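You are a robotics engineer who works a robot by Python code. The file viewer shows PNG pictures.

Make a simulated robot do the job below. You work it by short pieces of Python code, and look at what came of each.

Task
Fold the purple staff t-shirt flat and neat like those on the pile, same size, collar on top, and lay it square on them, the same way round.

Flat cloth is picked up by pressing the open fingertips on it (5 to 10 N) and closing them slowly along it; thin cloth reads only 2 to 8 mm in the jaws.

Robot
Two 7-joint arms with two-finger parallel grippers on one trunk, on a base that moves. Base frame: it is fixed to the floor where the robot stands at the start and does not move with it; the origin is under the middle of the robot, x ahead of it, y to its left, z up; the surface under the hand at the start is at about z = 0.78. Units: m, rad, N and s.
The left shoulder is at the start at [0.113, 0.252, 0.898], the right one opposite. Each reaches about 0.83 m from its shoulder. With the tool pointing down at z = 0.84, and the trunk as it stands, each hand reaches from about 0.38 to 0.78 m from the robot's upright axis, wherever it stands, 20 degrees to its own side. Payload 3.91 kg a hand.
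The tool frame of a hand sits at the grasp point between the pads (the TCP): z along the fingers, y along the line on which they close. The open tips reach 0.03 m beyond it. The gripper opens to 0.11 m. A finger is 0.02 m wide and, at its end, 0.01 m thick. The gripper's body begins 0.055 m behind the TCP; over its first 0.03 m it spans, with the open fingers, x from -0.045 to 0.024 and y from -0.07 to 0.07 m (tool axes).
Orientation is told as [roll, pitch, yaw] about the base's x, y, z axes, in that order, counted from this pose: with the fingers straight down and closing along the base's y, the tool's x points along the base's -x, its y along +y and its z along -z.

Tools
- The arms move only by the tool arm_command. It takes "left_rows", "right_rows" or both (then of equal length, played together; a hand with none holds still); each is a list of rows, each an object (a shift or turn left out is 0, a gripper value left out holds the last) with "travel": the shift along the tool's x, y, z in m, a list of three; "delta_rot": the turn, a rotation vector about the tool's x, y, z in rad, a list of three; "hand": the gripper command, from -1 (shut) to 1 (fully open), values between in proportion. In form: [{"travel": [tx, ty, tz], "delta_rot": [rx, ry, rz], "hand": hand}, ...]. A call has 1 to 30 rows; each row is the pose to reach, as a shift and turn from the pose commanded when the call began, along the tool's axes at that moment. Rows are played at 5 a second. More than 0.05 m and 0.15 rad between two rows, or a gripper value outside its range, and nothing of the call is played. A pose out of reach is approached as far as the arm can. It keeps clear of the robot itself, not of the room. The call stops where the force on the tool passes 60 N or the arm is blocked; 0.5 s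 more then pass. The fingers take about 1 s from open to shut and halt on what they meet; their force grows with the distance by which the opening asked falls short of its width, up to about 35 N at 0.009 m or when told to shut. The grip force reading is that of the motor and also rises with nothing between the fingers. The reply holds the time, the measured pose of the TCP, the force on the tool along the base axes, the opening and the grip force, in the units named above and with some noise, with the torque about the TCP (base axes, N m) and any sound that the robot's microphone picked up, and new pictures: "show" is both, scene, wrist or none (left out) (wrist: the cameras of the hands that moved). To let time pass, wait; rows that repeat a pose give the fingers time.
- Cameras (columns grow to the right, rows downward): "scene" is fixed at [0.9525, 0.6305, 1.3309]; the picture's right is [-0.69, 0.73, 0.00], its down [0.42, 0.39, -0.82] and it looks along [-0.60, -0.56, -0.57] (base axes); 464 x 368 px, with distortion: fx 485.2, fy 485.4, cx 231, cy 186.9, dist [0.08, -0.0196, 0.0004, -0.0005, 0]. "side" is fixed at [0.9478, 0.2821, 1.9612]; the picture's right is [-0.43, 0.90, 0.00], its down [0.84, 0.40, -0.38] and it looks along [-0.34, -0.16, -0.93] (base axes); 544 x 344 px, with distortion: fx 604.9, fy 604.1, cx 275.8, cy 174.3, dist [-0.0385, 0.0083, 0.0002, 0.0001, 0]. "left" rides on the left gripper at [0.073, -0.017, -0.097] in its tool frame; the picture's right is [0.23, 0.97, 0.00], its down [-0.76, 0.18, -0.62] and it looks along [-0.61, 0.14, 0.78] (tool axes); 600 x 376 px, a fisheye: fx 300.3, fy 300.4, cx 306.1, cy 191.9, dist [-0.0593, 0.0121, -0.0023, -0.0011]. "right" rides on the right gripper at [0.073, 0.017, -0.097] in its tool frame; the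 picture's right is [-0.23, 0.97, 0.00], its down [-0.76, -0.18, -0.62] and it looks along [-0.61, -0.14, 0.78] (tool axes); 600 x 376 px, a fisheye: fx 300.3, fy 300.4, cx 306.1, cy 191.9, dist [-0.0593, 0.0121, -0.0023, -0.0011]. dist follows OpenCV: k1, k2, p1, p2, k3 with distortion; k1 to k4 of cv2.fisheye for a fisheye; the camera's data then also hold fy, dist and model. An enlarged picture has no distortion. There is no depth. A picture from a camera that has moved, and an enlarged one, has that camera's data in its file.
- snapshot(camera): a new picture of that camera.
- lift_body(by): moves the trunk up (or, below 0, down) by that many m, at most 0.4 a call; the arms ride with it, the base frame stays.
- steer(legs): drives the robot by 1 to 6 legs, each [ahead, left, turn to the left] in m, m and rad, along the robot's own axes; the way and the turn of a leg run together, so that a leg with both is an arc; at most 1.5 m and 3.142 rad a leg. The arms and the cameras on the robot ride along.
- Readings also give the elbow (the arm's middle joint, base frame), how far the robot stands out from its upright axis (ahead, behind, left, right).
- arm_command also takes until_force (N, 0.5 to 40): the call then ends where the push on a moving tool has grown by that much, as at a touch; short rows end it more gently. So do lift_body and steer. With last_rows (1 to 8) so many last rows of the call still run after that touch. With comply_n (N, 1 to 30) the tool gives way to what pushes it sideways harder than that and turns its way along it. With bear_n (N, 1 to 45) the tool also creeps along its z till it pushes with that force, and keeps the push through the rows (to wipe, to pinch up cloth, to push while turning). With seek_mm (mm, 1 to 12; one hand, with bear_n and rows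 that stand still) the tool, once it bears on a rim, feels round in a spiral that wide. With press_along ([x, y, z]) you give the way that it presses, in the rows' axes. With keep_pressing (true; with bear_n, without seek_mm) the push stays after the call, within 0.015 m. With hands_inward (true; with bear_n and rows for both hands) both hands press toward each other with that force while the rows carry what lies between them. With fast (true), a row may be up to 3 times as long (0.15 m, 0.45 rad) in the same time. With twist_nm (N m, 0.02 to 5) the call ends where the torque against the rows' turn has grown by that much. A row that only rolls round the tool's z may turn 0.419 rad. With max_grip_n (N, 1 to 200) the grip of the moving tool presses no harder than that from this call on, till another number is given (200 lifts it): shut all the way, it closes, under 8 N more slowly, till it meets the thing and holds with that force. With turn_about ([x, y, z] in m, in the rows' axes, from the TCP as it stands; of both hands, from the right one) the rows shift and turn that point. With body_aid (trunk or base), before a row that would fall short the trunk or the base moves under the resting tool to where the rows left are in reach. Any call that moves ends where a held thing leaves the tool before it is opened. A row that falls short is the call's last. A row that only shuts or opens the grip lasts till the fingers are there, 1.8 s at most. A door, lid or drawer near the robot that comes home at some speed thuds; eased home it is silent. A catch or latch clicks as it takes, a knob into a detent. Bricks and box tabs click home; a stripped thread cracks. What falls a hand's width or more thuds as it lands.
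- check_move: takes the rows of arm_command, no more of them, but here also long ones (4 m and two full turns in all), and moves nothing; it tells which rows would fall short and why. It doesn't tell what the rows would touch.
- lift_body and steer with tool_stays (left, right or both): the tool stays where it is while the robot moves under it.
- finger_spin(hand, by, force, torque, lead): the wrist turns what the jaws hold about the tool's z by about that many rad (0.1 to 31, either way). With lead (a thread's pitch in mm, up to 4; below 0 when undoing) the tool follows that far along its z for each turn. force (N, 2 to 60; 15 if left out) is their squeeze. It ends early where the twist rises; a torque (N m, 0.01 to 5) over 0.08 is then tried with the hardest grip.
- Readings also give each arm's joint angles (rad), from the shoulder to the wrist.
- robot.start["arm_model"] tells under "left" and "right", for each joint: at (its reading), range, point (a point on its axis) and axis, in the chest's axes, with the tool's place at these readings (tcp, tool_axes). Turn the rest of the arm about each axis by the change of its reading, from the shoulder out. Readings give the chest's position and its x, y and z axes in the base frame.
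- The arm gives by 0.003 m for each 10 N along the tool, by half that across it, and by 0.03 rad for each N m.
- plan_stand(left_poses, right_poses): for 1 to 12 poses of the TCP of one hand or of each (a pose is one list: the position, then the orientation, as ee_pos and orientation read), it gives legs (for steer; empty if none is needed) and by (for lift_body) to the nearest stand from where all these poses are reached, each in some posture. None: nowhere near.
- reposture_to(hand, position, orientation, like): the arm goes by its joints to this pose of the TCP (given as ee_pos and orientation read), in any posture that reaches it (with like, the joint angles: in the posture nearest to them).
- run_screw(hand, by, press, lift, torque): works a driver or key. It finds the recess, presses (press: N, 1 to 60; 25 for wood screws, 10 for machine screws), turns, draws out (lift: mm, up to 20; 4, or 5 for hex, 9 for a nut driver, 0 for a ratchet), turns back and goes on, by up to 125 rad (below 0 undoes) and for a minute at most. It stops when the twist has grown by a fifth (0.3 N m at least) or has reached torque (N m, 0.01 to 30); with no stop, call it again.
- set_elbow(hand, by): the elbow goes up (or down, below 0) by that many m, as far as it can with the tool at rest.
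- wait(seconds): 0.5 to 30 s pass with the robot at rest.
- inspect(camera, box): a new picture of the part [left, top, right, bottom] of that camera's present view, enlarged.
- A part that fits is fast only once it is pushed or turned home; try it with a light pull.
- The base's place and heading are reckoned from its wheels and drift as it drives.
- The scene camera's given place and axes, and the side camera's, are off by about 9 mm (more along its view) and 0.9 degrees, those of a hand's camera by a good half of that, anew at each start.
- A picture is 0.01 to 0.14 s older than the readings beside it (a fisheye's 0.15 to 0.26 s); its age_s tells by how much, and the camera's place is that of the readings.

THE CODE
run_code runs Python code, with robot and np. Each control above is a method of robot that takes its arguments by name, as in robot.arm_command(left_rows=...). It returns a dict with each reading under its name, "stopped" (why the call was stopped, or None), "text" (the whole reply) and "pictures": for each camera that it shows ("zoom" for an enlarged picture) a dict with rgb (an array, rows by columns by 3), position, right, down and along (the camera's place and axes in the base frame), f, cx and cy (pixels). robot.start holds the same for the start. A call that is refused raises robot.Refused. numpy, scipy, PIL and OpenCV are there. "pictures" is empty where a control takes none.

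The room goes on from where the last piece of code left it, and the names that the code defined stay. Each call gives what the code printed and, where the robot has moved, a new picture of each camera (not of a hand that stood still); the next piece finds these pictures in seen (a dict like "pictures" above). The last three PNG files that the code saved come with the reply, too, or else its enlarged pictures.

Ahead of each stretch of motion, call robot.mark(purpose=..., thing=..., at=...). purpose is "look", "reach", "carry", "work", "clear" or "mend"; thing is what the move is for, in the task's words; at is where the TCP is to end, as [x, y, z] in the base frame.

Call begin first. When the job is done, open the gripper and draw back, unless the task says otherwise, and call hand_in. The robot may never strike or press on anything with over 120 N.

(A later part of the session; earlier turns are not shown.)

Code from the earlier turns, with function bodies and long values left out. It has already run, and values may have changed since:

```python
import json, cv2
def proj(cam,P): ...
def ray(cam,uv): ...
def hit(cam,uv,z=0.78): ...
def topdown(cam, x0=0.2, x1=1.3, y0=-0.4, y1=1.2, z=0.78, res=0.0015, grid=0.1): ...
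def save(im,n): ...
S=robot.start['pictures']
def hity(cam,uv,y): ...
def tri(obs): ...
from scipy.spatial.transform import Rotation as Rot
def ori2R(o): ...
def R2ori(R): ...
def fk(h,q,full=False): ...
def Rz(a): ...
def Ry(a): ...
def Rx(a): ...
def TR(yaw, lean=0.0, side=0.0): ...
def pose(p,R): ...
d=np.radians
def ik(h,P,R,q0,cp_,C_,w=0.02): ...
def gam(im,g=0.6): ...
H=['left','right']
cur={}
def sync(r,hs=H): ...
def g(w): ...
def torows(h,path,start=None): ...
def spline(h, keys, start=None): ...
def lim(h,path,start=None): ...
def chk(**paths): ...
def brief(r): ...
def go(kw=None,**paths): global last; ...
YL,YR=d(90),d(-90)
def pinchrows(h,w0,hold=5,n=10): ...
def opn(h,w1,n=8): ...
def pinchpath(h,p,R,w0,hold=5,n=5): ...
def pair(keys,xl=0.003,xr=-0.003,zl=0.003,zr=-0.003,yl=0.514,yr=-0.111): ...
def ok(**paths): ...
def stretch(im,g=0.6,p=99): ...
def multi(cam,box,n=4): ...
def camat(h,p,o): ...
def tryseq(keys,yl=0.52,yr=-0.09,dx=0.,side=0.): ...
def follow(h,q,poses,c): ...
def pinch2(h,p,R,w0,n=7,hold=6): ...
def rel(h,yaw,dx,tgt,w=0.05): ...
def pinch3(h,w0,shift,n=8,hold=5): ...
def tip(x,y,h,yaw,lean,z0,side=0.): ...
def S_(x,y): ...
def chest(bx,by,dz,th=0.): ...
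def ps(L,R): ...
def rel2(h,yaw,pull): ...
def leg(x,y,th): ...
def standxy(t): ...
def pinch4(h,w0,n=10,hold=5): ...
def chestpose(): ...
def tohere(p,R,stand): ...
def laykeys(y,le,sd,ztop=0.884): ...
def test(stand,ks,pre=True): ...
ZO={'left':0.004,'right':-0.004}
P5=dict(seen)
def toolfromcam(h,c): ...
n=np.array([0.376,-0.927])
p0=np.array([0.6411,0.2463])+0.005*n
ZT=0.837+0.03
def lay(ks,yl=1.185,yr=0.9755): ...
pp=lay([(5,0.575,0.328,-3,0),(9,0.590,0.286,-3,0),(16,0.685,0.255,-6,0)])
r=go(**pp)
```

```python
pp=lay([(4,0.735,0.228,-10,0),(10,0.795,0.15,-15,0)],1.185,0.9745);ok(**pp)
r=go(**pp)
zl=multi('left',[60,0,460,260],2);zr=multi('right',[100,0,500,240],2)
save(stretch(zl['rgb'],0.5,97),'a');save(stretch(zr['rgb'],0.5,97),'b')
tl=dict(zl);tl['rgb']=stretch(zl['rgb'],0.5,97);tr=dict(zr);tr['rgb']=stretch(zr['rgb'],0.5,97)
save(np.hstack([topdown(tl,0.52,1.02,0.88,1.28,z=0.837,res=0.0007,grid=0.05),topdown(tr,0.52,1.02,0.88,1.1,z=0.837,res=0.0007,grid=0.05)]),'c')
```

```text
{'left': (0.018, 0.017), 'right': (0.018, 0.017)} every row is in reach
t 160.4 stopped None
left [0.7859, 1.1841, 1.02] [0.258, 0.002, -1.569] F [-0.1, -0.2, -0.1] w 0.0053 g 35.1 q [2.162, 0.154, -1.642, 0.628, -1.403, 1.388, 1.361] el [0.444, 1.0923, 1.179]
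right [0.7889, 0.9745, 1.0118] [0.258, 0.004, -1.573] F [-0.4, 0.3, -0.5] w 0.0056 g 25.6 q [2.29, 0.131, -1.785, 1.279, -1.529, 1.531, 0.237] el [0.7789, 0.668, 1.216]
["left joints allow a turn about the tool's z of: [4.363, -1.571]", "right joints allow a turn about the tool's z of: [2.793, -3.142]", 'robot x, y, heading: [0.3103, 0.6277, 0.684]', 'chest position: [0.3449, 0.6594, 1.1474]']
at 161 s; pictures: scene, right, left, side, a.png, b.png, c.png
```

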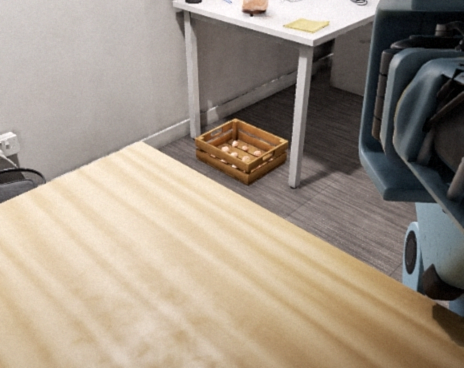

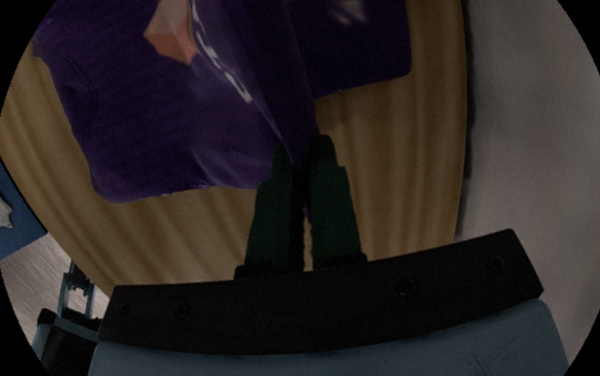

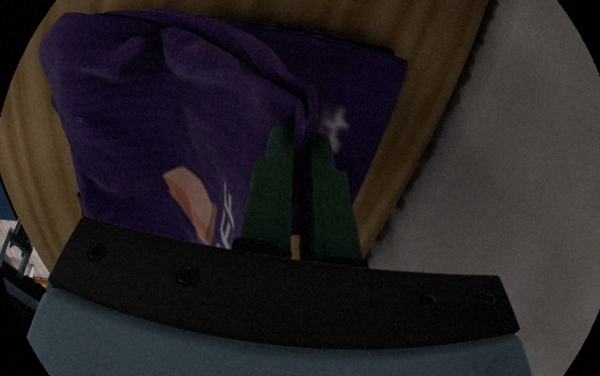

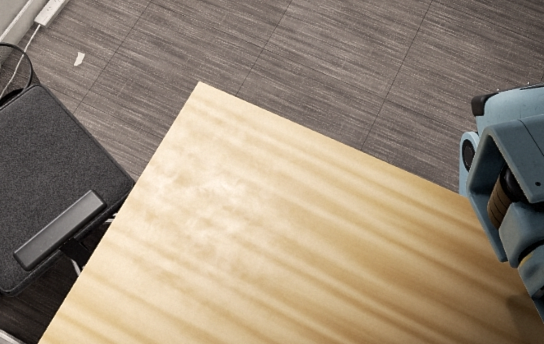

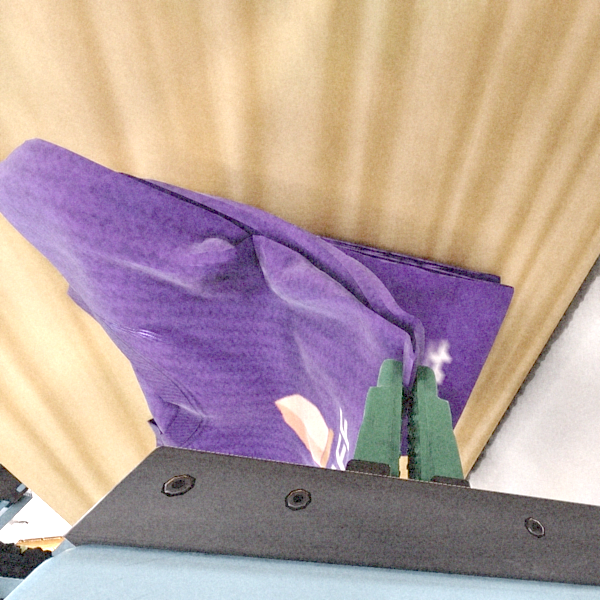

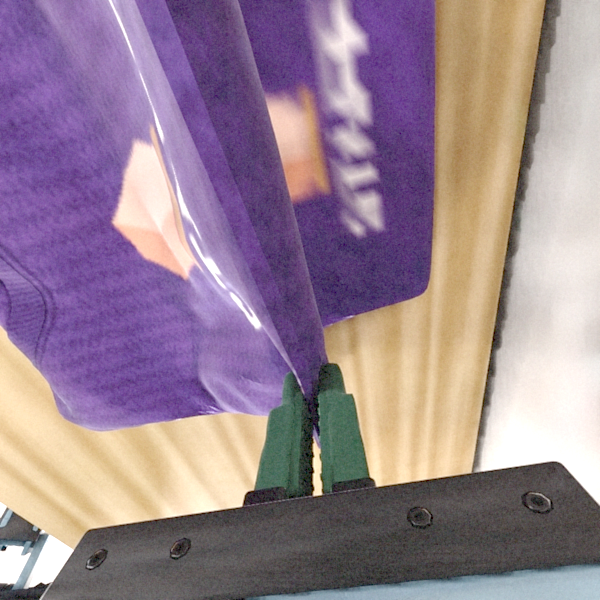

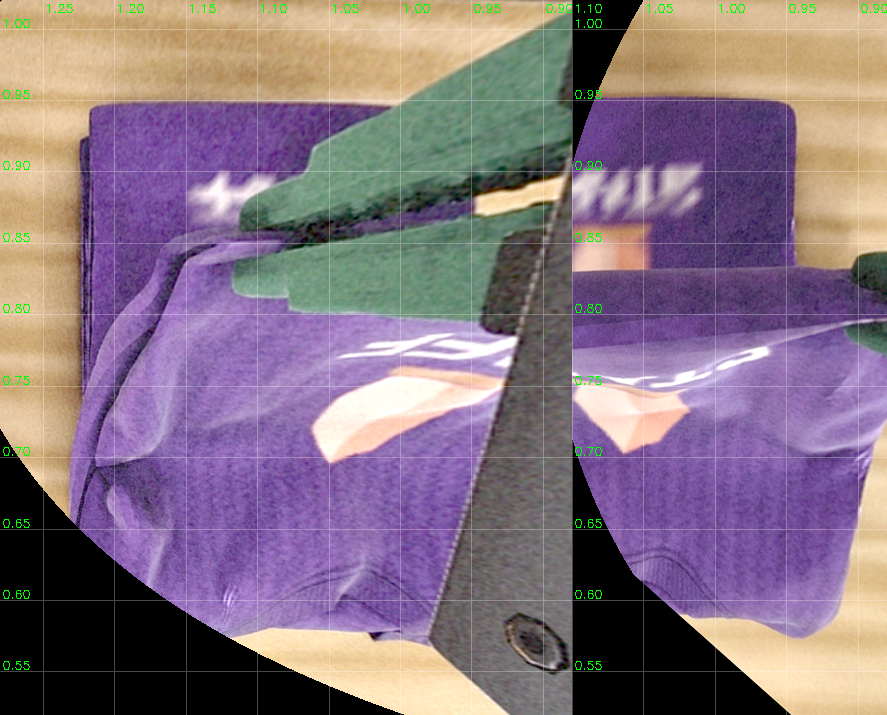

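```python
robot.mark(purpose='carry',thing='folded purple staff t-shirt onto the pile',at=[0.905,1.185,0.89])
l=leg(0.348,0.648,d(25));print(l)
r=robot.steer(legs=[l],tool_stays='both');last=r;sync(r);brief(r)
```

```text
[0.0428335174263975, -0.0028407947868119734, -0.24766768700141767]
t 164.1 stopped stopped in leg 1: the robot was blocked (the scanner: something stands in the base's way); the commanded pose is now the measured one
left [0.785, 1.184, 1.0197] [0.26, 0.0, -1.573] F [-0.2, 0.1, -0.2] w 0.0053 g 35.1 q [2.204, 0.445, -1.698, 1.031, -1.408, 1.344, 1.562] el [0.4301, 1.152, 1.1891]
right [0.7885, 0.9738, 1.0114] [0.26, 0.002, -1.574] F [-0.3, 0.4, -0.6] w 0.0056 g 26.0 q [2.278, 0.005, -1.765, 1.218, -1.531, 1.531, 0.211] el [0.7699, 0.667, 1.214]
['robot x, y, heading: [0.3239, 0.6408, 0.586]', 'chest position: [0.3605, 0.6645, 1.1483]', 'stops so far: 1', "stopped in leg 1: the robot was blocked (the scanner: something stands in the base's way); the commanded pose is now the measured one"]
at 164 s; pictures: scene, side
```

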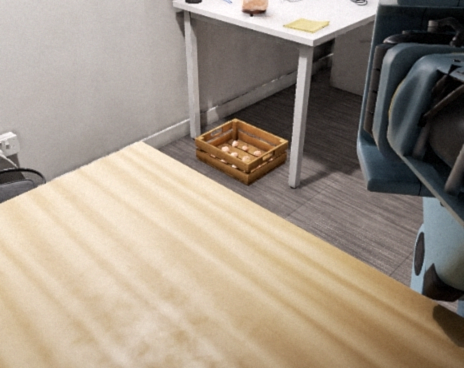

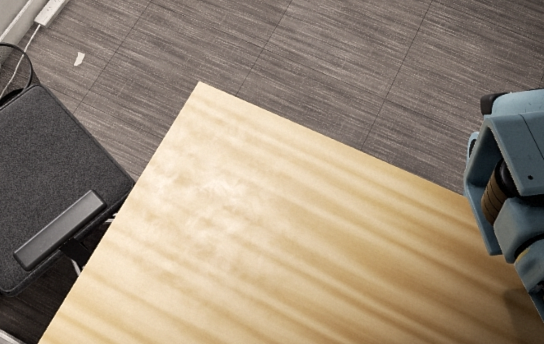

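```python
def test2(stand,ks):
    out={}
    for h,y in [('left',1.185),('right',0.9745)]:
        out[h+'_rows']=torows(h,[tohere(*tip(x,y,hh+ZO[h],YR,l,ZT,s if h=='right' else s*0.5),stand) for x,hh,l,s in ks])
    t=robot.check_move(**out)['text']
    return ' | '.join(l[:5]+l[27:105] if not l.startswith('every') else 'OK' for l in t.split('\n'))
for st in [(0.3239,0.6408,33.6),(0.3239,0.6408,28),(0.3239,0.6408,25),(0.355,0.63,28),(0.355,0.63,25),(0.36,0.635,27)]:
  for le,sd in [(-10,8),(-18,0),(-18,8),(-26,8)]:
    B=[(0.795,0.15,-15,0),(0.86,0.085,(le-15)/2,sd/2),(0.915,0.025,le,sd),(0.935,0.035,le-8,sd),(0.955,0.055,le-15,sd)]
    print(st,le,sd,test2((st[0],st[1],d(st[2])),B))
```

```text
(0.3239, 0.6408, 33.6) -10 8 left  row 2, 3, 4, 5 (row 2: the arm is stretched; short by 0.005 m and 0.0 rad; no
(0.3239, 0.6408, 33.6) -18 0 left  row 3, 4, 5 (row 3: the arm is stretched; short by 0.07 m and 0.035 rad; no c
(0.3239, 0.6408, 33.6) -18 8 left  row 3, 4, 5 (row 3: the arm is stretched; short by 0.062 m and 0.035 rad; the
(0.3239, 0.6408, 33.6) -26 8 left  row 3, 4, 5 (row 3: the arm is stretched; short by 0.023 m and 0.035 rad; the
(0.3239, 0.6408, 28) -10 8 left  row 3, 4, 5 (row 3: the arm is stretched; short by 0.05 m and 0.035 rad; the 
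(0.3239, 0.6408, 28) -18 0 left  row 3, 4, 5 (row 3: the arm is stretched; short by 0.026 m and 0.0 rad; the l
(0.3239, 0.6408, 28) -18 8 left  row 3, 4 (row 3: the arm is stretched; short by 0.016 m and 0.017 rad; anothe
(0.3239, 0.6408, 28) -26 8 OK
(0.3239, 0.6408, 25) -10 8 left  row 3, 4, 5 (row 3: the arm is stretched; short by 0.031 m and 0.017 rad; the | right: row 3 (row 3: the arm would meet the robot's body; short by 0.01 m and 0.017
(0.3239, 0.6408, 25) -18 0 left  row 3 (row 3: the arm is stretched; short by 0.004 m and 0.0 rad; another pos | right: row 3, 4, 5 (row 3: the arm would meet the robot's body; short by 0.061 m an
(0.3239, 0.6408, 25) -18 8 OK
(0.3239, 0.6408, 25) -26 8 OK
(0.355, 0.63, 28) -10 8 left  row 3, 4 (row 3: the arm is stretched; short by 0.017 m and 0.017 rad; anothe
(0.355, 0.63, 28) -18 0 OK
(0.355, 0.63, 28) -18 8 OK
(0.355, 0.63, 28) -26 8 OK
(0.355, 0.63, 25) -10 8 right: row 1 (row 1: the arm would meet the robot's body; short by 0.01 m and 0.017
(0.355, 0.63, 25) -18 0 right: row 1, 2, 3, 4, 5 (row 1: the arm would meet the robot's body; short by 0.01
(0.355, 0.63, 25) -18 8 right: row 1 (row 1: the arm would meet the robot's body; short by 0.01 m and 0.017
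(0.355, 0.63, 25) -26 8 right: row 1 (row 1: the arm would meet the robot's body; short by 0.01 m and 0.017
(0.36, 0.635, 27) -10 8 OK
(0.36, 0.635, 27) -18 0 OK
(0.36, 0.635, 27) -18 8 OK
(0.36, 0.635, 27) -26 8 OK
at 165 s; pictures: scene, side
```

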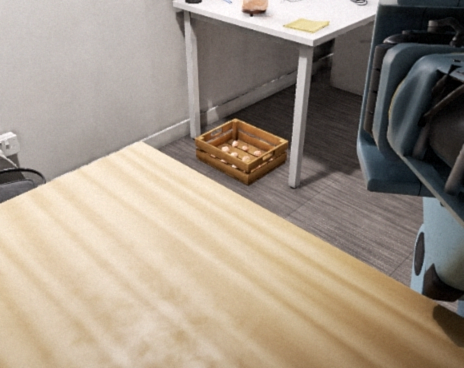

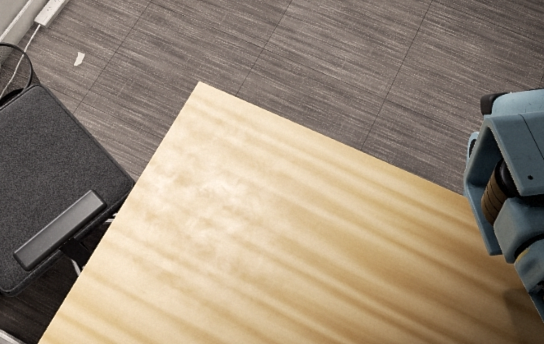

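```python
save(cv2.resize(gam(multi('scene',[344,180,464,340],2)['rgb'],0.6),None,fx=2,fy=2),'a')
save(stretch(multi('right',[0,170,200,376],2)['rgb'],0.55,97),'b')
save(stretch(multi('left',[0,140,140,330],2)['rgb'],0.55,97),'c')
for h in H: print(h,toolfromcam(h,robot.snapshot(camera=h)['pictures'][h])[0])
print(hit(seen['scene'],[[440,298],[420,293],[463,303]],0.80),hit(seen['scene'],[[440,298],[420,293],[463,303]],0.84))
```

```text
left [0.78589709 1.18419982 1.01968805]
right [0.78670744 0.97373214 1.01108029]
[[0.39590447 0.5122864  0.8       ]
 [0.40656162 0.48801356 0.8       ]
 [0.38262217 0.53883067 0.8       ]] [[0.43784047 0.52119306 0.84      ]
 [0.44769467 0.49874902 0.84      ]
 [0.42555891 0.54573738 0.84      ]]
at 165 s; pictures: a.png, b.png, c.png
```

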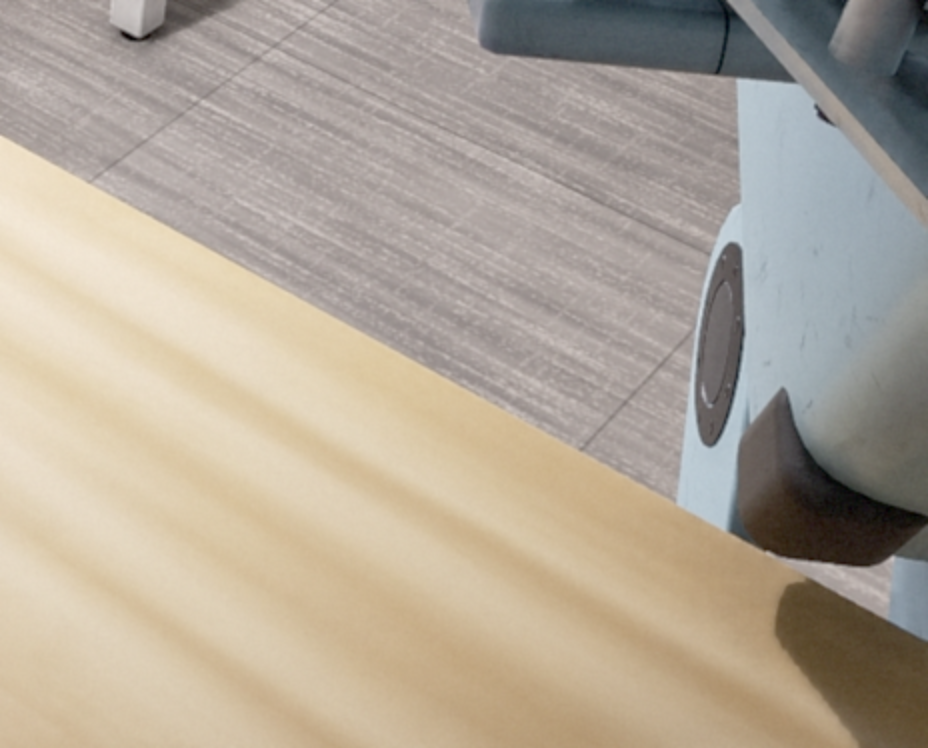

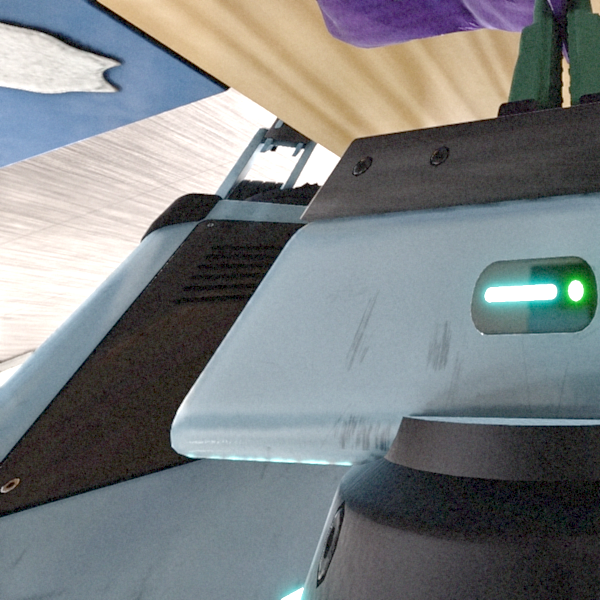

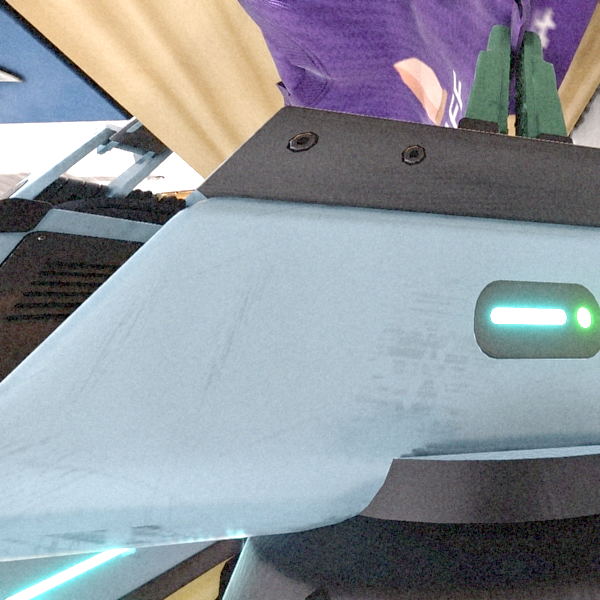

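```python
robot.mark(purpose='carry',thing='folded purple staff t-shirt onto the pile',at=[0.905,1.185,0.89])
r=robot.steer(legs=[[0,0,float(d(25.5)-last['robot x, y, heading'][2])]],tool_stays='both');last=r;sync(r);brief(r)
for h in H:
    ts=[toolfromcam(h,robot.snapshot(camera=h)['pictures'][h]) for _ in range(2)]
    cur[h]=(np.mean([t[0] for t in ts],0),Rot.from_matrix([t[1] for t in ts]).mean().as_matrix());print(cur[h][0])
zl=multi('left',[60,0,460,260],2);zr=multi('right',[100,0,500,240],2)
tl=dict(zl);tl['rgb']=stretch(zl['rgb'],0.5,97);tr=dict(zr);tr['rgb']=stretch(zr['rgb'],0.5,97)
save(np.hstack([topdown(tl,0.52,1.02,0.88,1.28,z=0.837,res=0.0007,grid=0.05),topdown(tr,0.52,1.02,0.88,1.1,z=0.837,res=0.0007,grid=0.05)]),'c')
```

```text
t 166.6 stopped None
left [0.786, 1.1836, 1.0199] [0.258, 0.0, -1.576] F [-0.4, -0.3, -0.3] w 0.0053 g 35.2 q [2.231, 0.714, -1.71, 1.264, -1.45, 1.349, 1.669] el [0.4291, 1.1848, 1.188]
right [0.7895, 0.9726, 1.0109] [0.255, 0.004, -1.578] F [-0.1, 0.4, -0.5] w 0.0056 g 25.6 q [2.251, -0.22, -1.737, 0.979, -1.532, 1.527, 0.065] el [0.7263, 0.664, 1.2031]
['robot x, y, heading: [0.3252, 0.6396, 0.442]', 'chest position: [0.3638, 0.659, 1.1482]', 'stops so far: 1']
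[0.78688697 1.18376904 1.01994927]
[0.78754631 0.97255443 1.01063245]
at 167 s; pictures: scene, side, c.png
```

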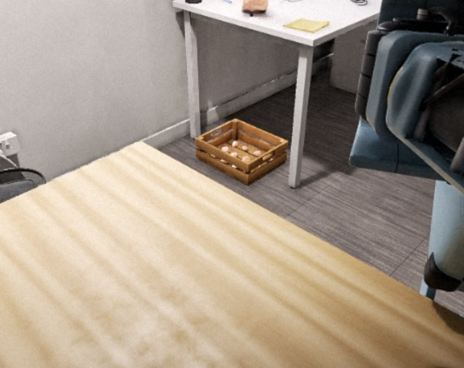

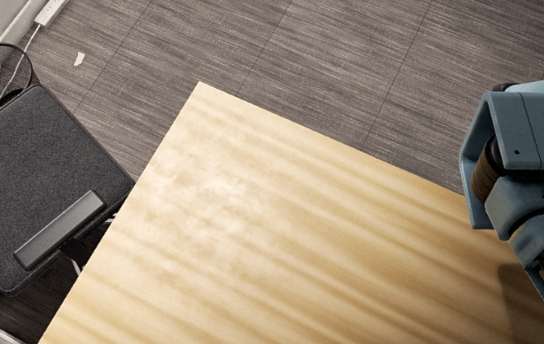

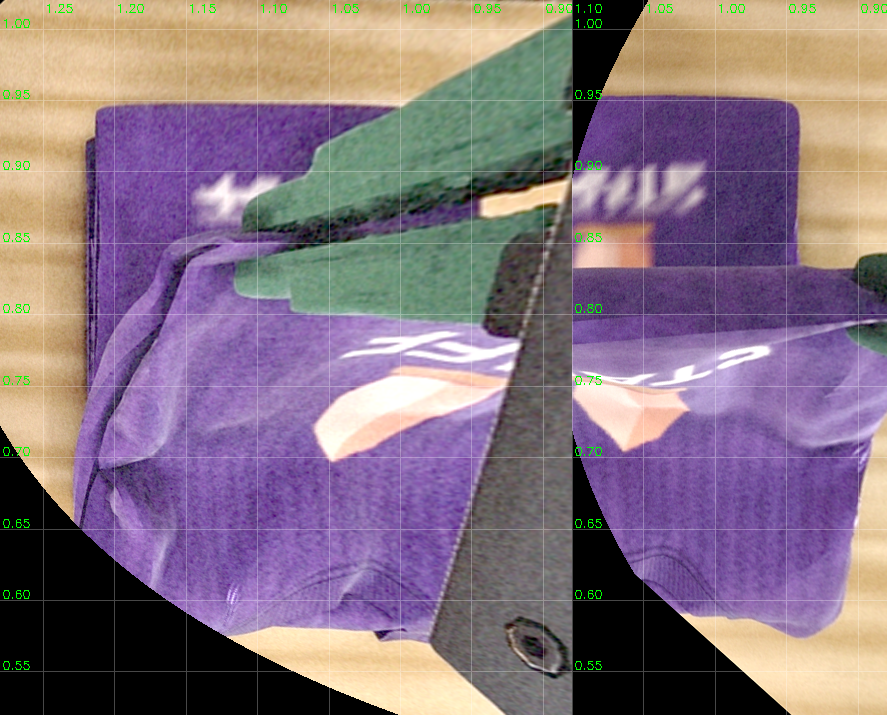

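```python
for le,sd in [(-18,8),(-20,8),(-22,8),(-25,8),(-25,12)]:
    pp=lay([(6,0.860,0.088,(le-15)/2,sd/2),(13,0.916,0.028,le,sd)],1.182,0.9725)
    try: ok(**pp);break
    except AssertionError: pp=None
print(le,sd)
robot.mark(purpose='carry',thing='folded purple staff t-shirt onto the pile',at=[float(v) for v in pp['left'][-1][0]])
r=go(**pp)
zl=multi('left',[0,0,460,280],2);zr=multi('right',[0,0,480,280],2)
save(stretch(zl['rgb'],0.5,97),'a');save(stretch(zr['rgb'],0.5,97),'b')
```

```text
{'left': (0.016, 0.008), 'right': (0.016, 0.013)} every row is in reach
-18 8
t 170.7 stopped None
left [0.9053, 1.1797, 0.8978] [0.318, 0.073, -1.567] F [-0.5, -0.1, 0.8] w 0.0053 g 34.7 q [1.96, 0.197, -1.686, 0.414, -1.48, 1.127, 1.335] el [0.5559, 1.069, 1.1111]
right [0.9077, 0.9695, 0.8901] [0.314, 0.147, -1.573] F [-0.4, 0.1, -0.4] w 0.0056 g 26.5 q [1.997, -0.195, -1.827, 0.667, -1.681, 1.176, -0.169] el [0.7369, 0.66, 1.119]
["left joints allow a turn about the tool's z of: [4.189, -1.745]", "right joints allow a turn about the tool's z of: [3.142, -2.793]", 'robot x, y, heading: [0.3252, 0.6397, 0.442]', 'chest position: [0.3637, 0.6589, 1.1482]', 'stops so far: 1']
at 171 s; pictures: scene, right, left, side, a.png, b.png
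```

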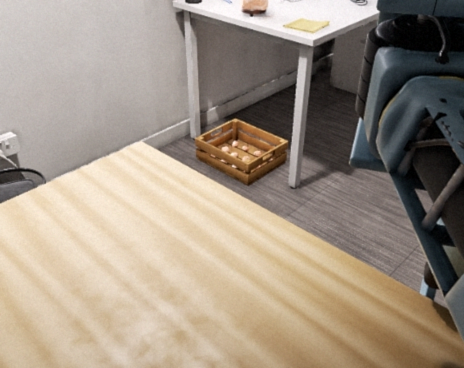

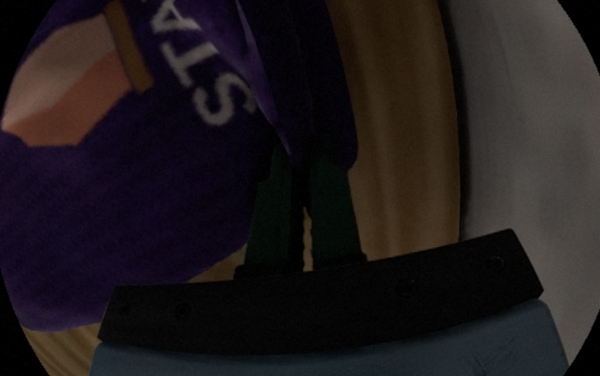

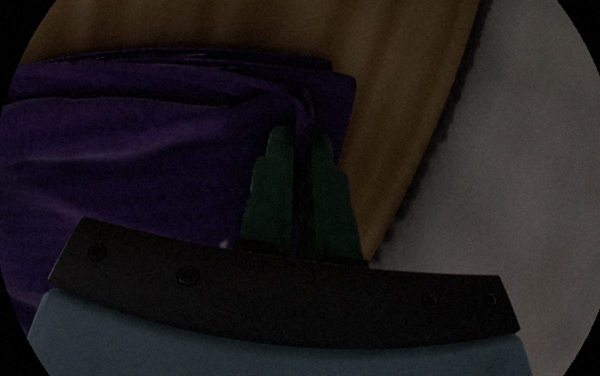

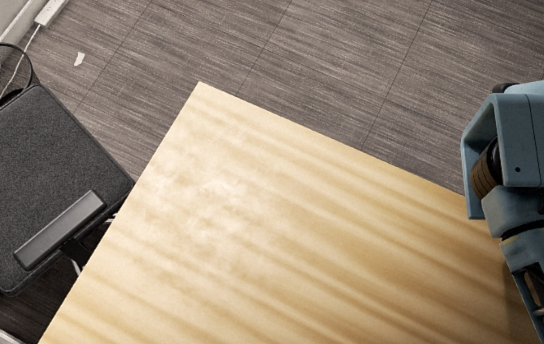

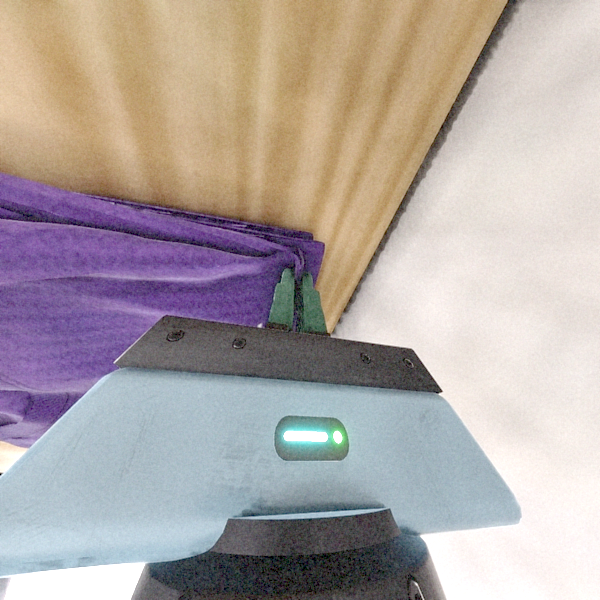

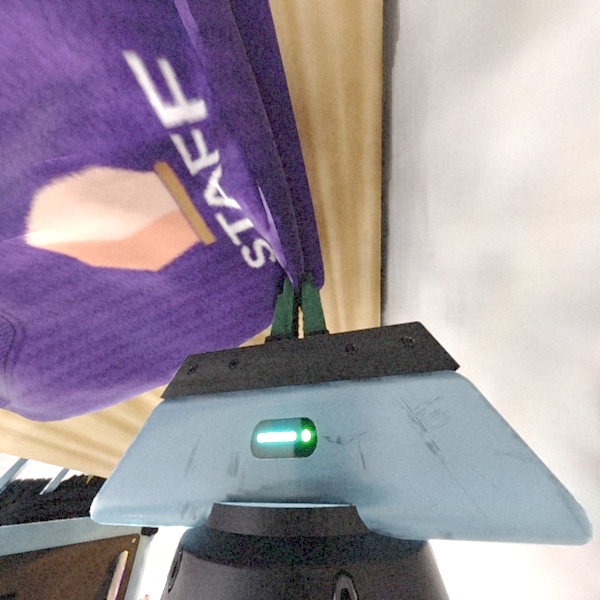

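```python
def avgsnap(h,n=6):
    ims=[robot.snapshot(camera=h)['pictures'][h] for _ in range(n)]
    z=dict(ims[0]);z['rgb']=np.mean([i['rgb'].astype(float) for i in ims],0);return z
def td(z,*a,g_=0.5,p=97,**k):
    t=dict(z);t['rgb']=stretch(z['rgb'],g_,p);return topdown(t,*a,**k)
sl=avgsnap('left');sr=avgsnap('right')
save(np.hstack([td(zl,0.52,1.02,0.88,1.28,z=0.86,res=0.0007,grid=0.05),td(zr,0.52,1.02,0.88,1.28,z=0.86,res=0.0007,grid=0.05)]),'c')
save(cv2.resize(stretch(sl['rgb'],0.5,97),None,fx=2,fy=2),'a');save(cv2.resize(stretch(sr['rgb'],0.5,97),None,fx=2,fy=2),'b')
```

```text
Traceback (most recent call last):
  File "code69", line 8, in <module>
    save(np.hstack([td(zl,0.52,1.02,0.88,1.28,z=0.86,res=0.0007,grid=0.05),td(zr,0.52,1.02,0.88,1.28,z=0.86,res=0.0007,grid=0.05)]),'c')
                    ~~^^^^^^^^^^^^^^^^^^^^^^^^^^^^^^^^^^^^^^^^^^^^^^^^^^^^
TypeError: td() got multiple values for argument 'z'
at 171 s; pictures: none, as the robot has not moved
```

```python
def td(cam,*a,g_=0.5,p=97,**k):
    t=dict(cam);t['rgb']=stretch(cam['rgb'],g_,p);return topdown(t,*a,**k)
save(np.hstack([td(zl,0.52,1.02,0.88,1.28,z=0.86,res=0.0007,grid=0.05),td(zr,0.52,1.02,0.88,1.28,z=0.86,res=0.0007,grid=0.05)]),'c')
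save(cv2.resize(stretch(sl['rgb'],0.5,97),None,fx=2,fy=2),'a');save(cv2.resize(stretch(sr['rgb'],0.5,97),None,fx=2,fy=2),'b')
```

```text
at 171 s; pictures: c.png, a.png, b.png
```

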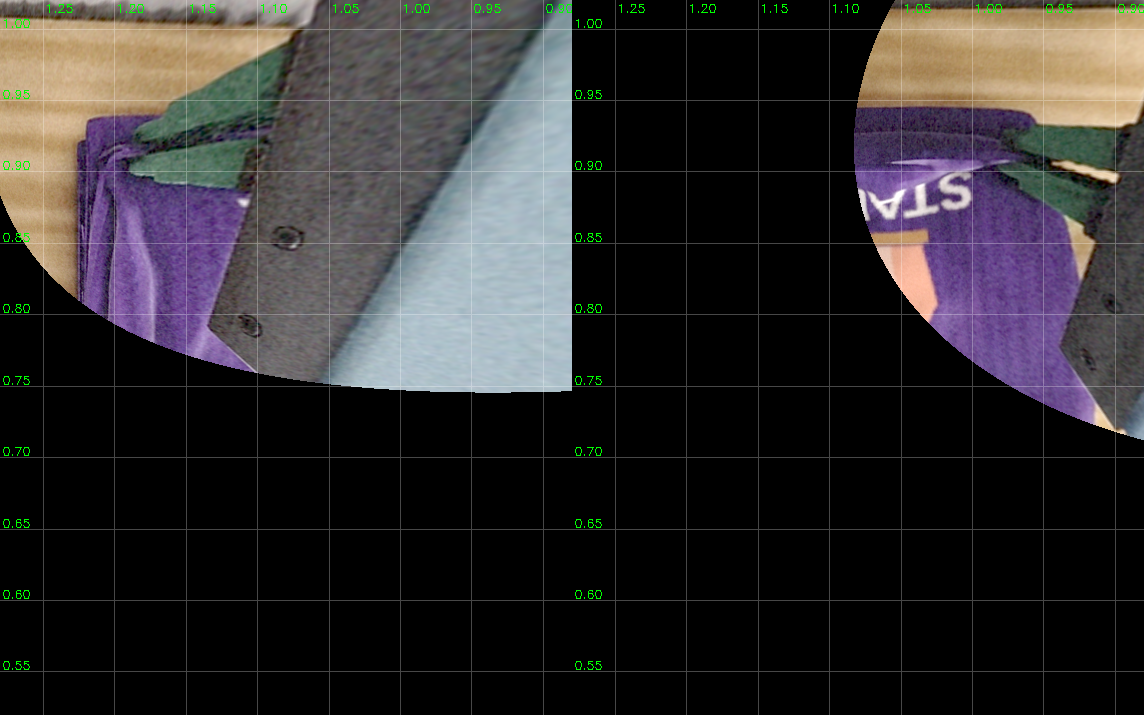

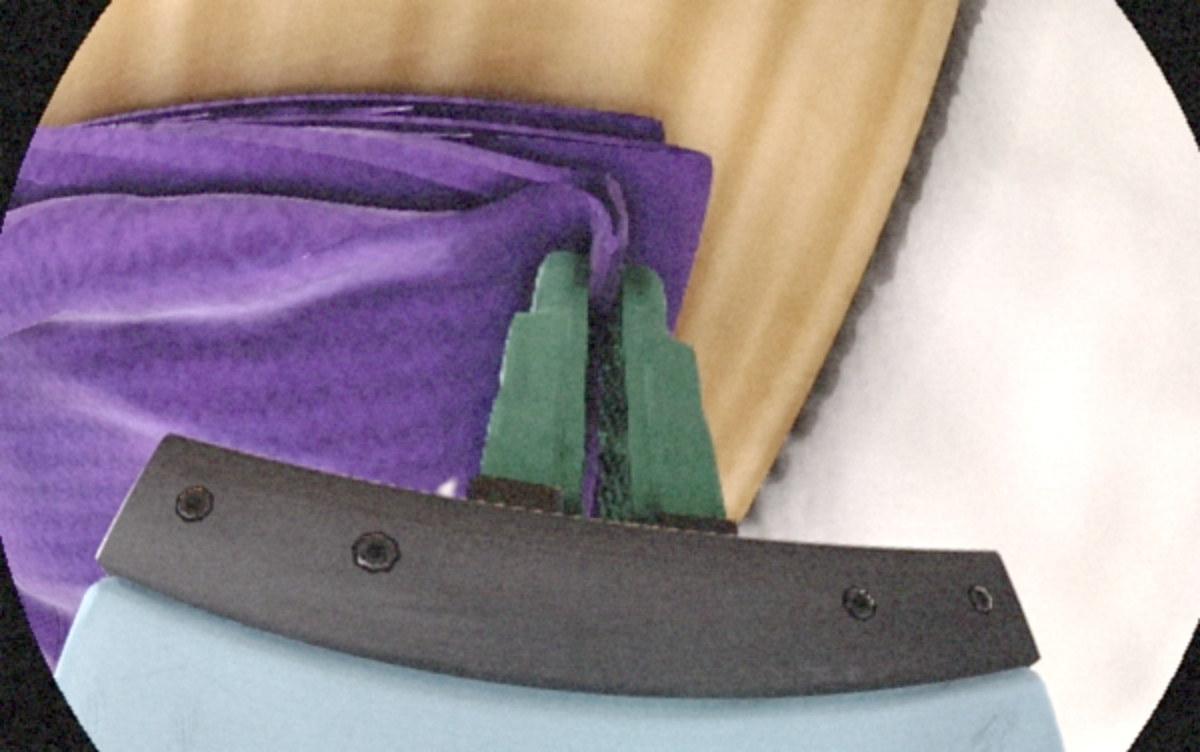

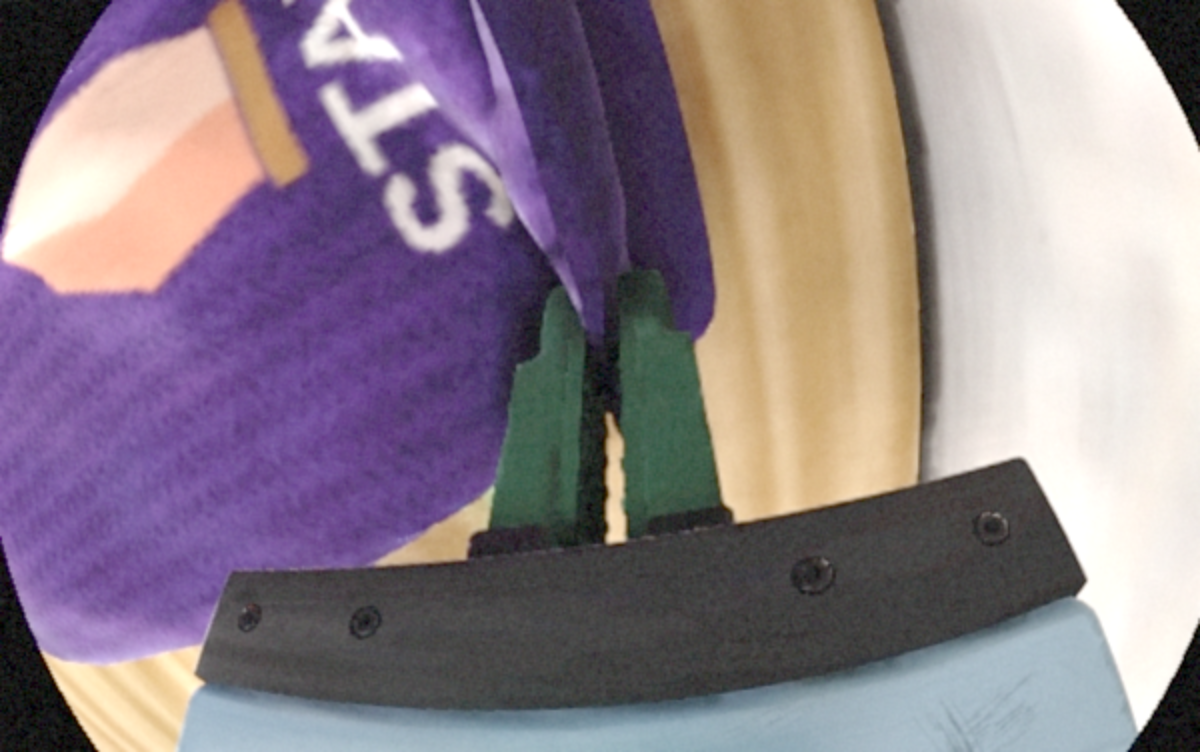

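```python
def relP(h,y,le2,le3,sd):
    s=sd if h=='right' else sd*0.5
    p,R=cur[h]
    return spline(h,[(1,p+[0,0,0.002],R,0.014),(3,p+[0,0,0.006],R,0.026),(6,*tip(0.937,y,0.042+ZO[h],YR,le2,ZT,s),0.026),(9,*tip(0.956,y,0.062+ZO[h],YR,le3,ZT,s),0.026),
      (13,*tip(0.925,y-0.003,0.135+ZO[h],YR,le3+4,ZT,s),0.03),(22,*tip(0.78,y-0.02,0.28+ZO[h],YR,-10,ZT,0),0.03)])
for le2,le3 in [(-26,-33),(-28,-36),(-30,-40)]:
    pp=dict(left=relP('left',1.182,le2,le3,8),right=relP('right',0.9725,le2,le3,8))
    try: ok(**pp);break
    except AssertionError: pp=None
robot.mark(purpose='clear',thing='folded purple staff t-shirt on the pile',at=[float(v) for v in pp['left'][-1][0]])
r=go(**pp)
sl=avgsnap('left');sr=avgsnap('right')
save(np.hstack([td(sl,0.52,1.02,0.88,1.28,z=0.865,res=0.0007,grid=0.05),td(sr,0.52,1.02,0.85,1.15,z=0.865,res=0.0007,grid=0.05)]),'c')
zl=multi('left',[80,0,480,260],3);zr=multi('right',[80,0,480,260],3)
save(stretch(zl['rgb'],0.5,97),'a');save(stretch(zr['rgb'],0.5,97),'b')
```

```text
{'left': (0.025, 0.047), 'right': (0.025, 0.047)} right hand would fall short: row 22 (row 22: the arm would meet the robot's body; short by 0.017 m and 0.035 rad; the last pose is in reach with the trunk moved by 0.05 m; with body_aid the robot looks for a place from which the rows are in reach)
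{'left': (0.025, 0.058), 'right': (0.025, 0.058)} right hand would fall short: row 22 (row 22: the arm would meet the robot's body; short by 0.017 m and 0.035 rad; the last pose is in reach with the trunk moved by 0.05 m; with body_aid the robot looks for a place from which the rows are in reach)
{'left': (0.025, 0.07), 'right': (0.025, 0.07)} right hand would fall short: row 22 (row 22: the arm would meet the robot's body; short by 0.025 m and 0.052 rad; the last pose is in reach with the trunk moved by 0.05 m; with body_aid the robot looks for a place from which the rows are in reach)
Traceback (most recent call last):
  File "code71", line 11, in <module>
    robot.mark(purpose='clear',thing='folded purple staff t-shirt on the pile',at=[float(v) for v in pp['left'][-1][0]])
                                                                                                     ~~^^^^^^^^
TypeError: 'NoneType' object is not subscriptable
at 171 s; pictures: scene, side
```

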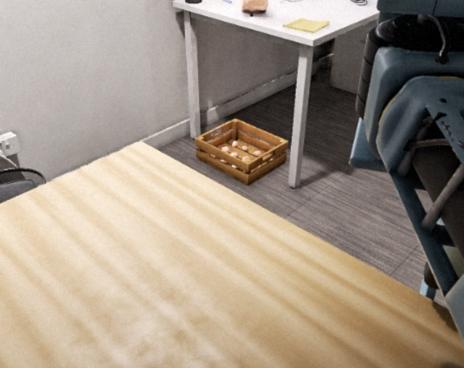

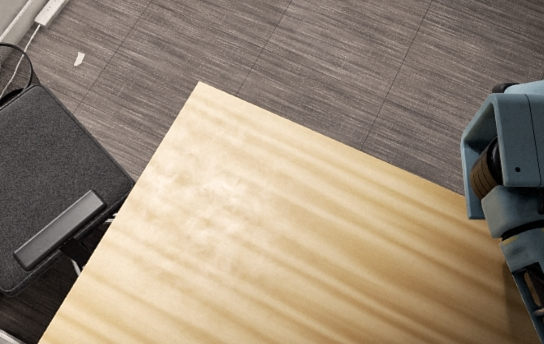

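```python
def relP(h,y,le2,le3,sd,end):
    s=sd if h=='right' else sd*0.5
    p,R=cur[h]
    return spline(h,[(1,p+[0,0,0.002],R,0.014),(3,p+[0,0,0.006],R,0.026),(6,*tip(0.937,y,0.042+ZO[h],YR,le2,ZT,s),0.026),(9,*tip(0.956,y,0.062+ZO[h],YR,le3,ZT,s),0.026),
      (13,*tip(0.925,y-0.005,0.135+ZO[h],YR,le3+4,ZT,s+2),0.03),(22,*end,0.03)])
pp=dict(left=relP('left',1.182,-26,-33,8,tip(0.78,1.10,0.30,YR,-8,ZT,12)),right=relP('right',0.9725,-26,-33,8,tip(0.80,0.88,0.27,YR,-8,ZT,22)))
ok(**pp)
robot.mark(purpose='clear',thing='folded purple staff t-shirt on the pile',at=[float(v) for v in pp['left'][-1][0]])
r=go(**pp)
sl=avgsnap('left');sr=avgsnap('right')
save(np.hstack([td(sl,0.52,1.02,0.88,1.28,z=0.865,res=0.0007,grid=0.05),td(sr,0.52,1.02,0.88,1.28,z=0.865,res=0.0007,grid=0.05)]),'c')
zl=multi('left',[130,0,470,230],3);zr=multi('right',[100,0,440,200],3)
save(stretch(zl['rgb'],0.5,97),'a');save(stretch(zr['rgb'],0.5,97),'b')
```

```text
{'left': (0.03, 0.047), 'right': (0.027, 0.047)} every row is in reach
t 176.2 stopped None
left [0.775, 1.0936, 1.1666] [0.141, 0.21, -1.574] F [0.1, 0.0, 0.1] w 0.0302 g 0.1 q [2.529, 0.508, -1.726, 1.304, -1.424, 1.703, 1.871] el [0.4579, 1.1331, 1.2789]
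right [0.7968, 0.8693, 1.1344] [0.138, 0.384, -1.573] F [0.3, 0.4, -0.4] w 0.0297 g 0.1 q [2.412, 0.335, -1.548, 1.606, -1.412, 1.347, 0.209] el [0.795, 0.4951, 1.2592]
["left joints allow a turn about the tool's z of: [4.887, -1.047]", "right joints allow a turn about the tool's z of: [2.793, -3.142]", 'robot x, y, heading: [0.3252, 0.6397, 0.442]', 'chest position: [0.364, 0.659, 1.1476]', 'stops so far: 1']
at 176 s; pictures: scene, right, left, side, c.png, a.png, b.png
```

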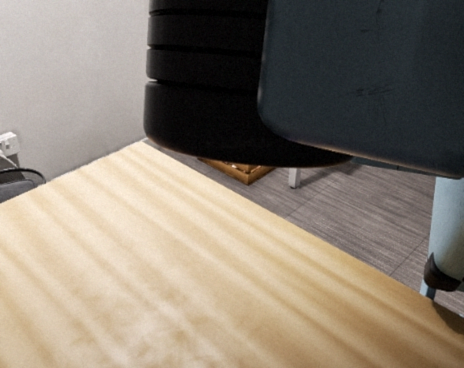

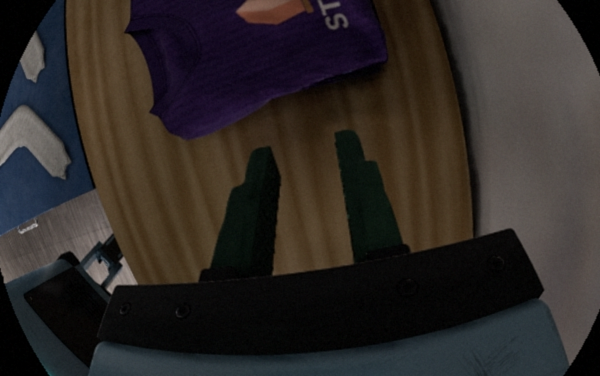

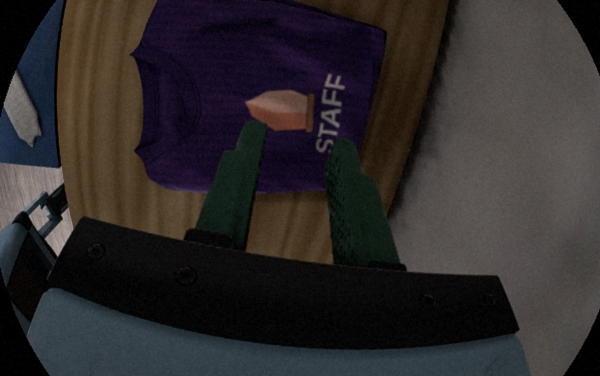

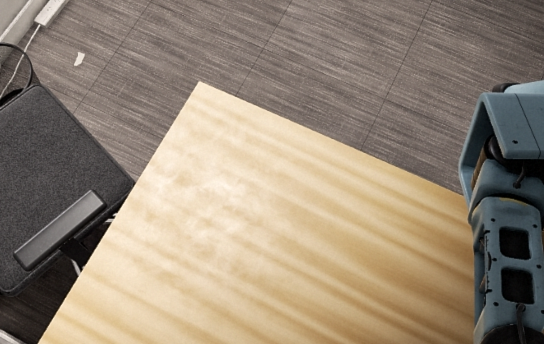

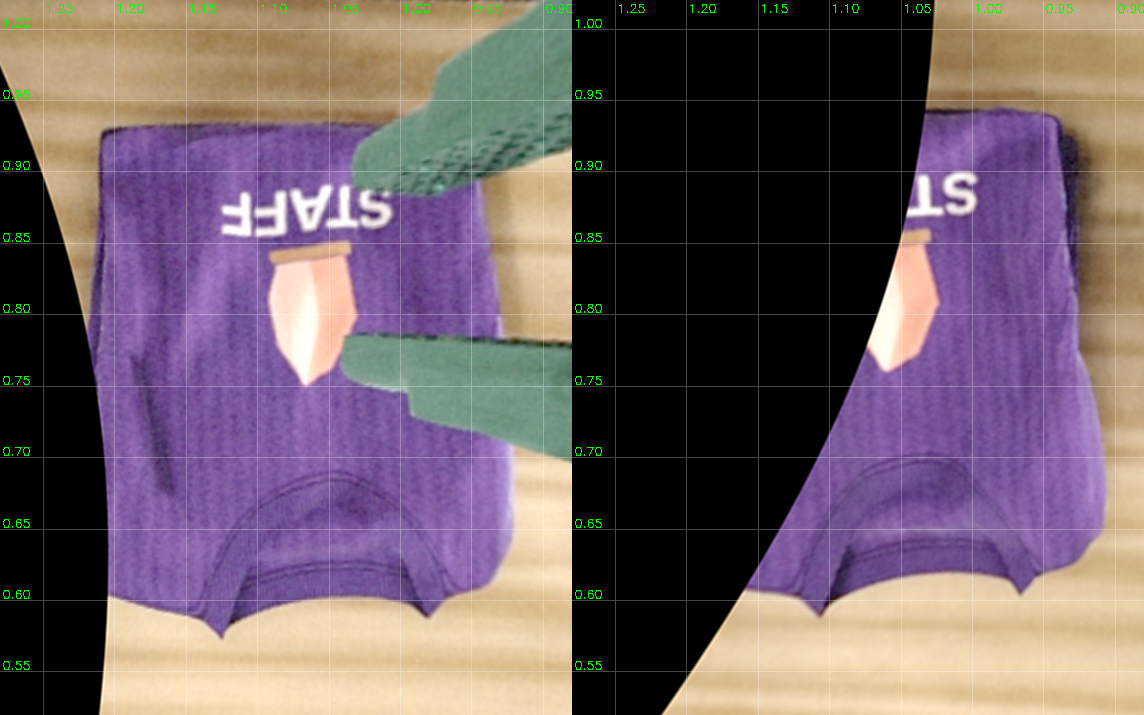

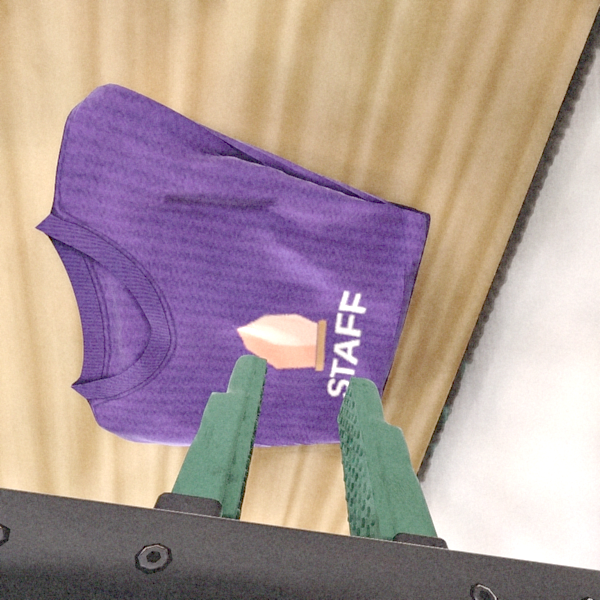

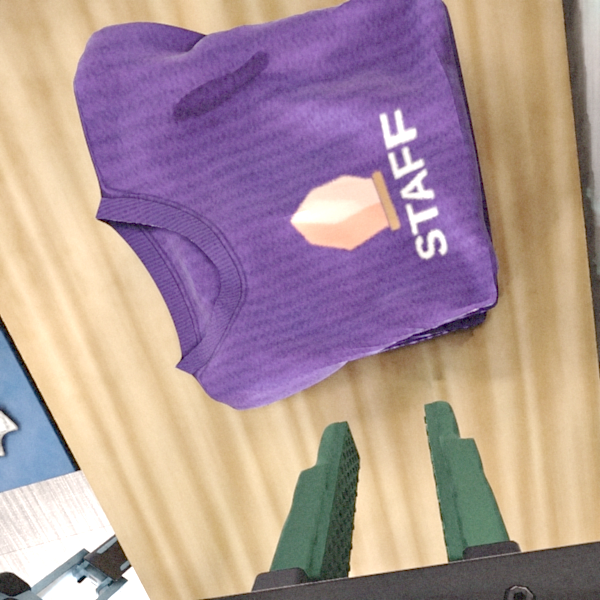

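```python
ZLa,ZRa=zl,zr
def outline(im,x1=1.02,y1=1.30,res=0.0007):
    pts=[(0.95,1.215),(0.95,0.942),(0.618,0.94),(0.618,1.217)]
    q=np.array([[(y1-y)/res,(x1-x)/res] for x,y in pts]).astype(np.int32);cv2.polylines(im,[q],True,(0,255,255),1);return im
save(np.hstack([outline(td(zl,0.52,1.02,0.87,1.30,z=0.86,res=0.0007,grid=0.05)),outline(td(zr,0.52,1.02,0.87,1.30,z=0.86,res=0.0007,grid=0.05))]),'c')
for n,a,b in [('collar L',[36,227],[96,216]),('collar R',[72,387],[176,366]),('logo tip',[237,329],[291,219]),('bar L',[325,321],[380,172]),('bar R',[324,368],[399,226]),('F end',[363,292],[403,109]),('far L corner',[427,213],[440,0]),('neck',[176,330],[247,282])]:
    p,e=tri([(zl,a),(zr,b)]);print(n,p.round(3),round(e[0],4))
```

```text
collar L [0.567 1.124 0.834] 0.0055
collar R [0.584 0.971 0.837] 0.0059
logo tip [0.756 1.065 0.854] 0.0047
bar L [0.853 1.087 0.84 ] 0.0034
bar R [0.86  1.035 0.851] 0.002
F end [0.887 1.126 0.848] 0.0025
far L corner [0.951 1.218 0.812] 0.0017
neck [0.684 1.042 0.799] 0.0024
at 176 s; pictures: c.png
```

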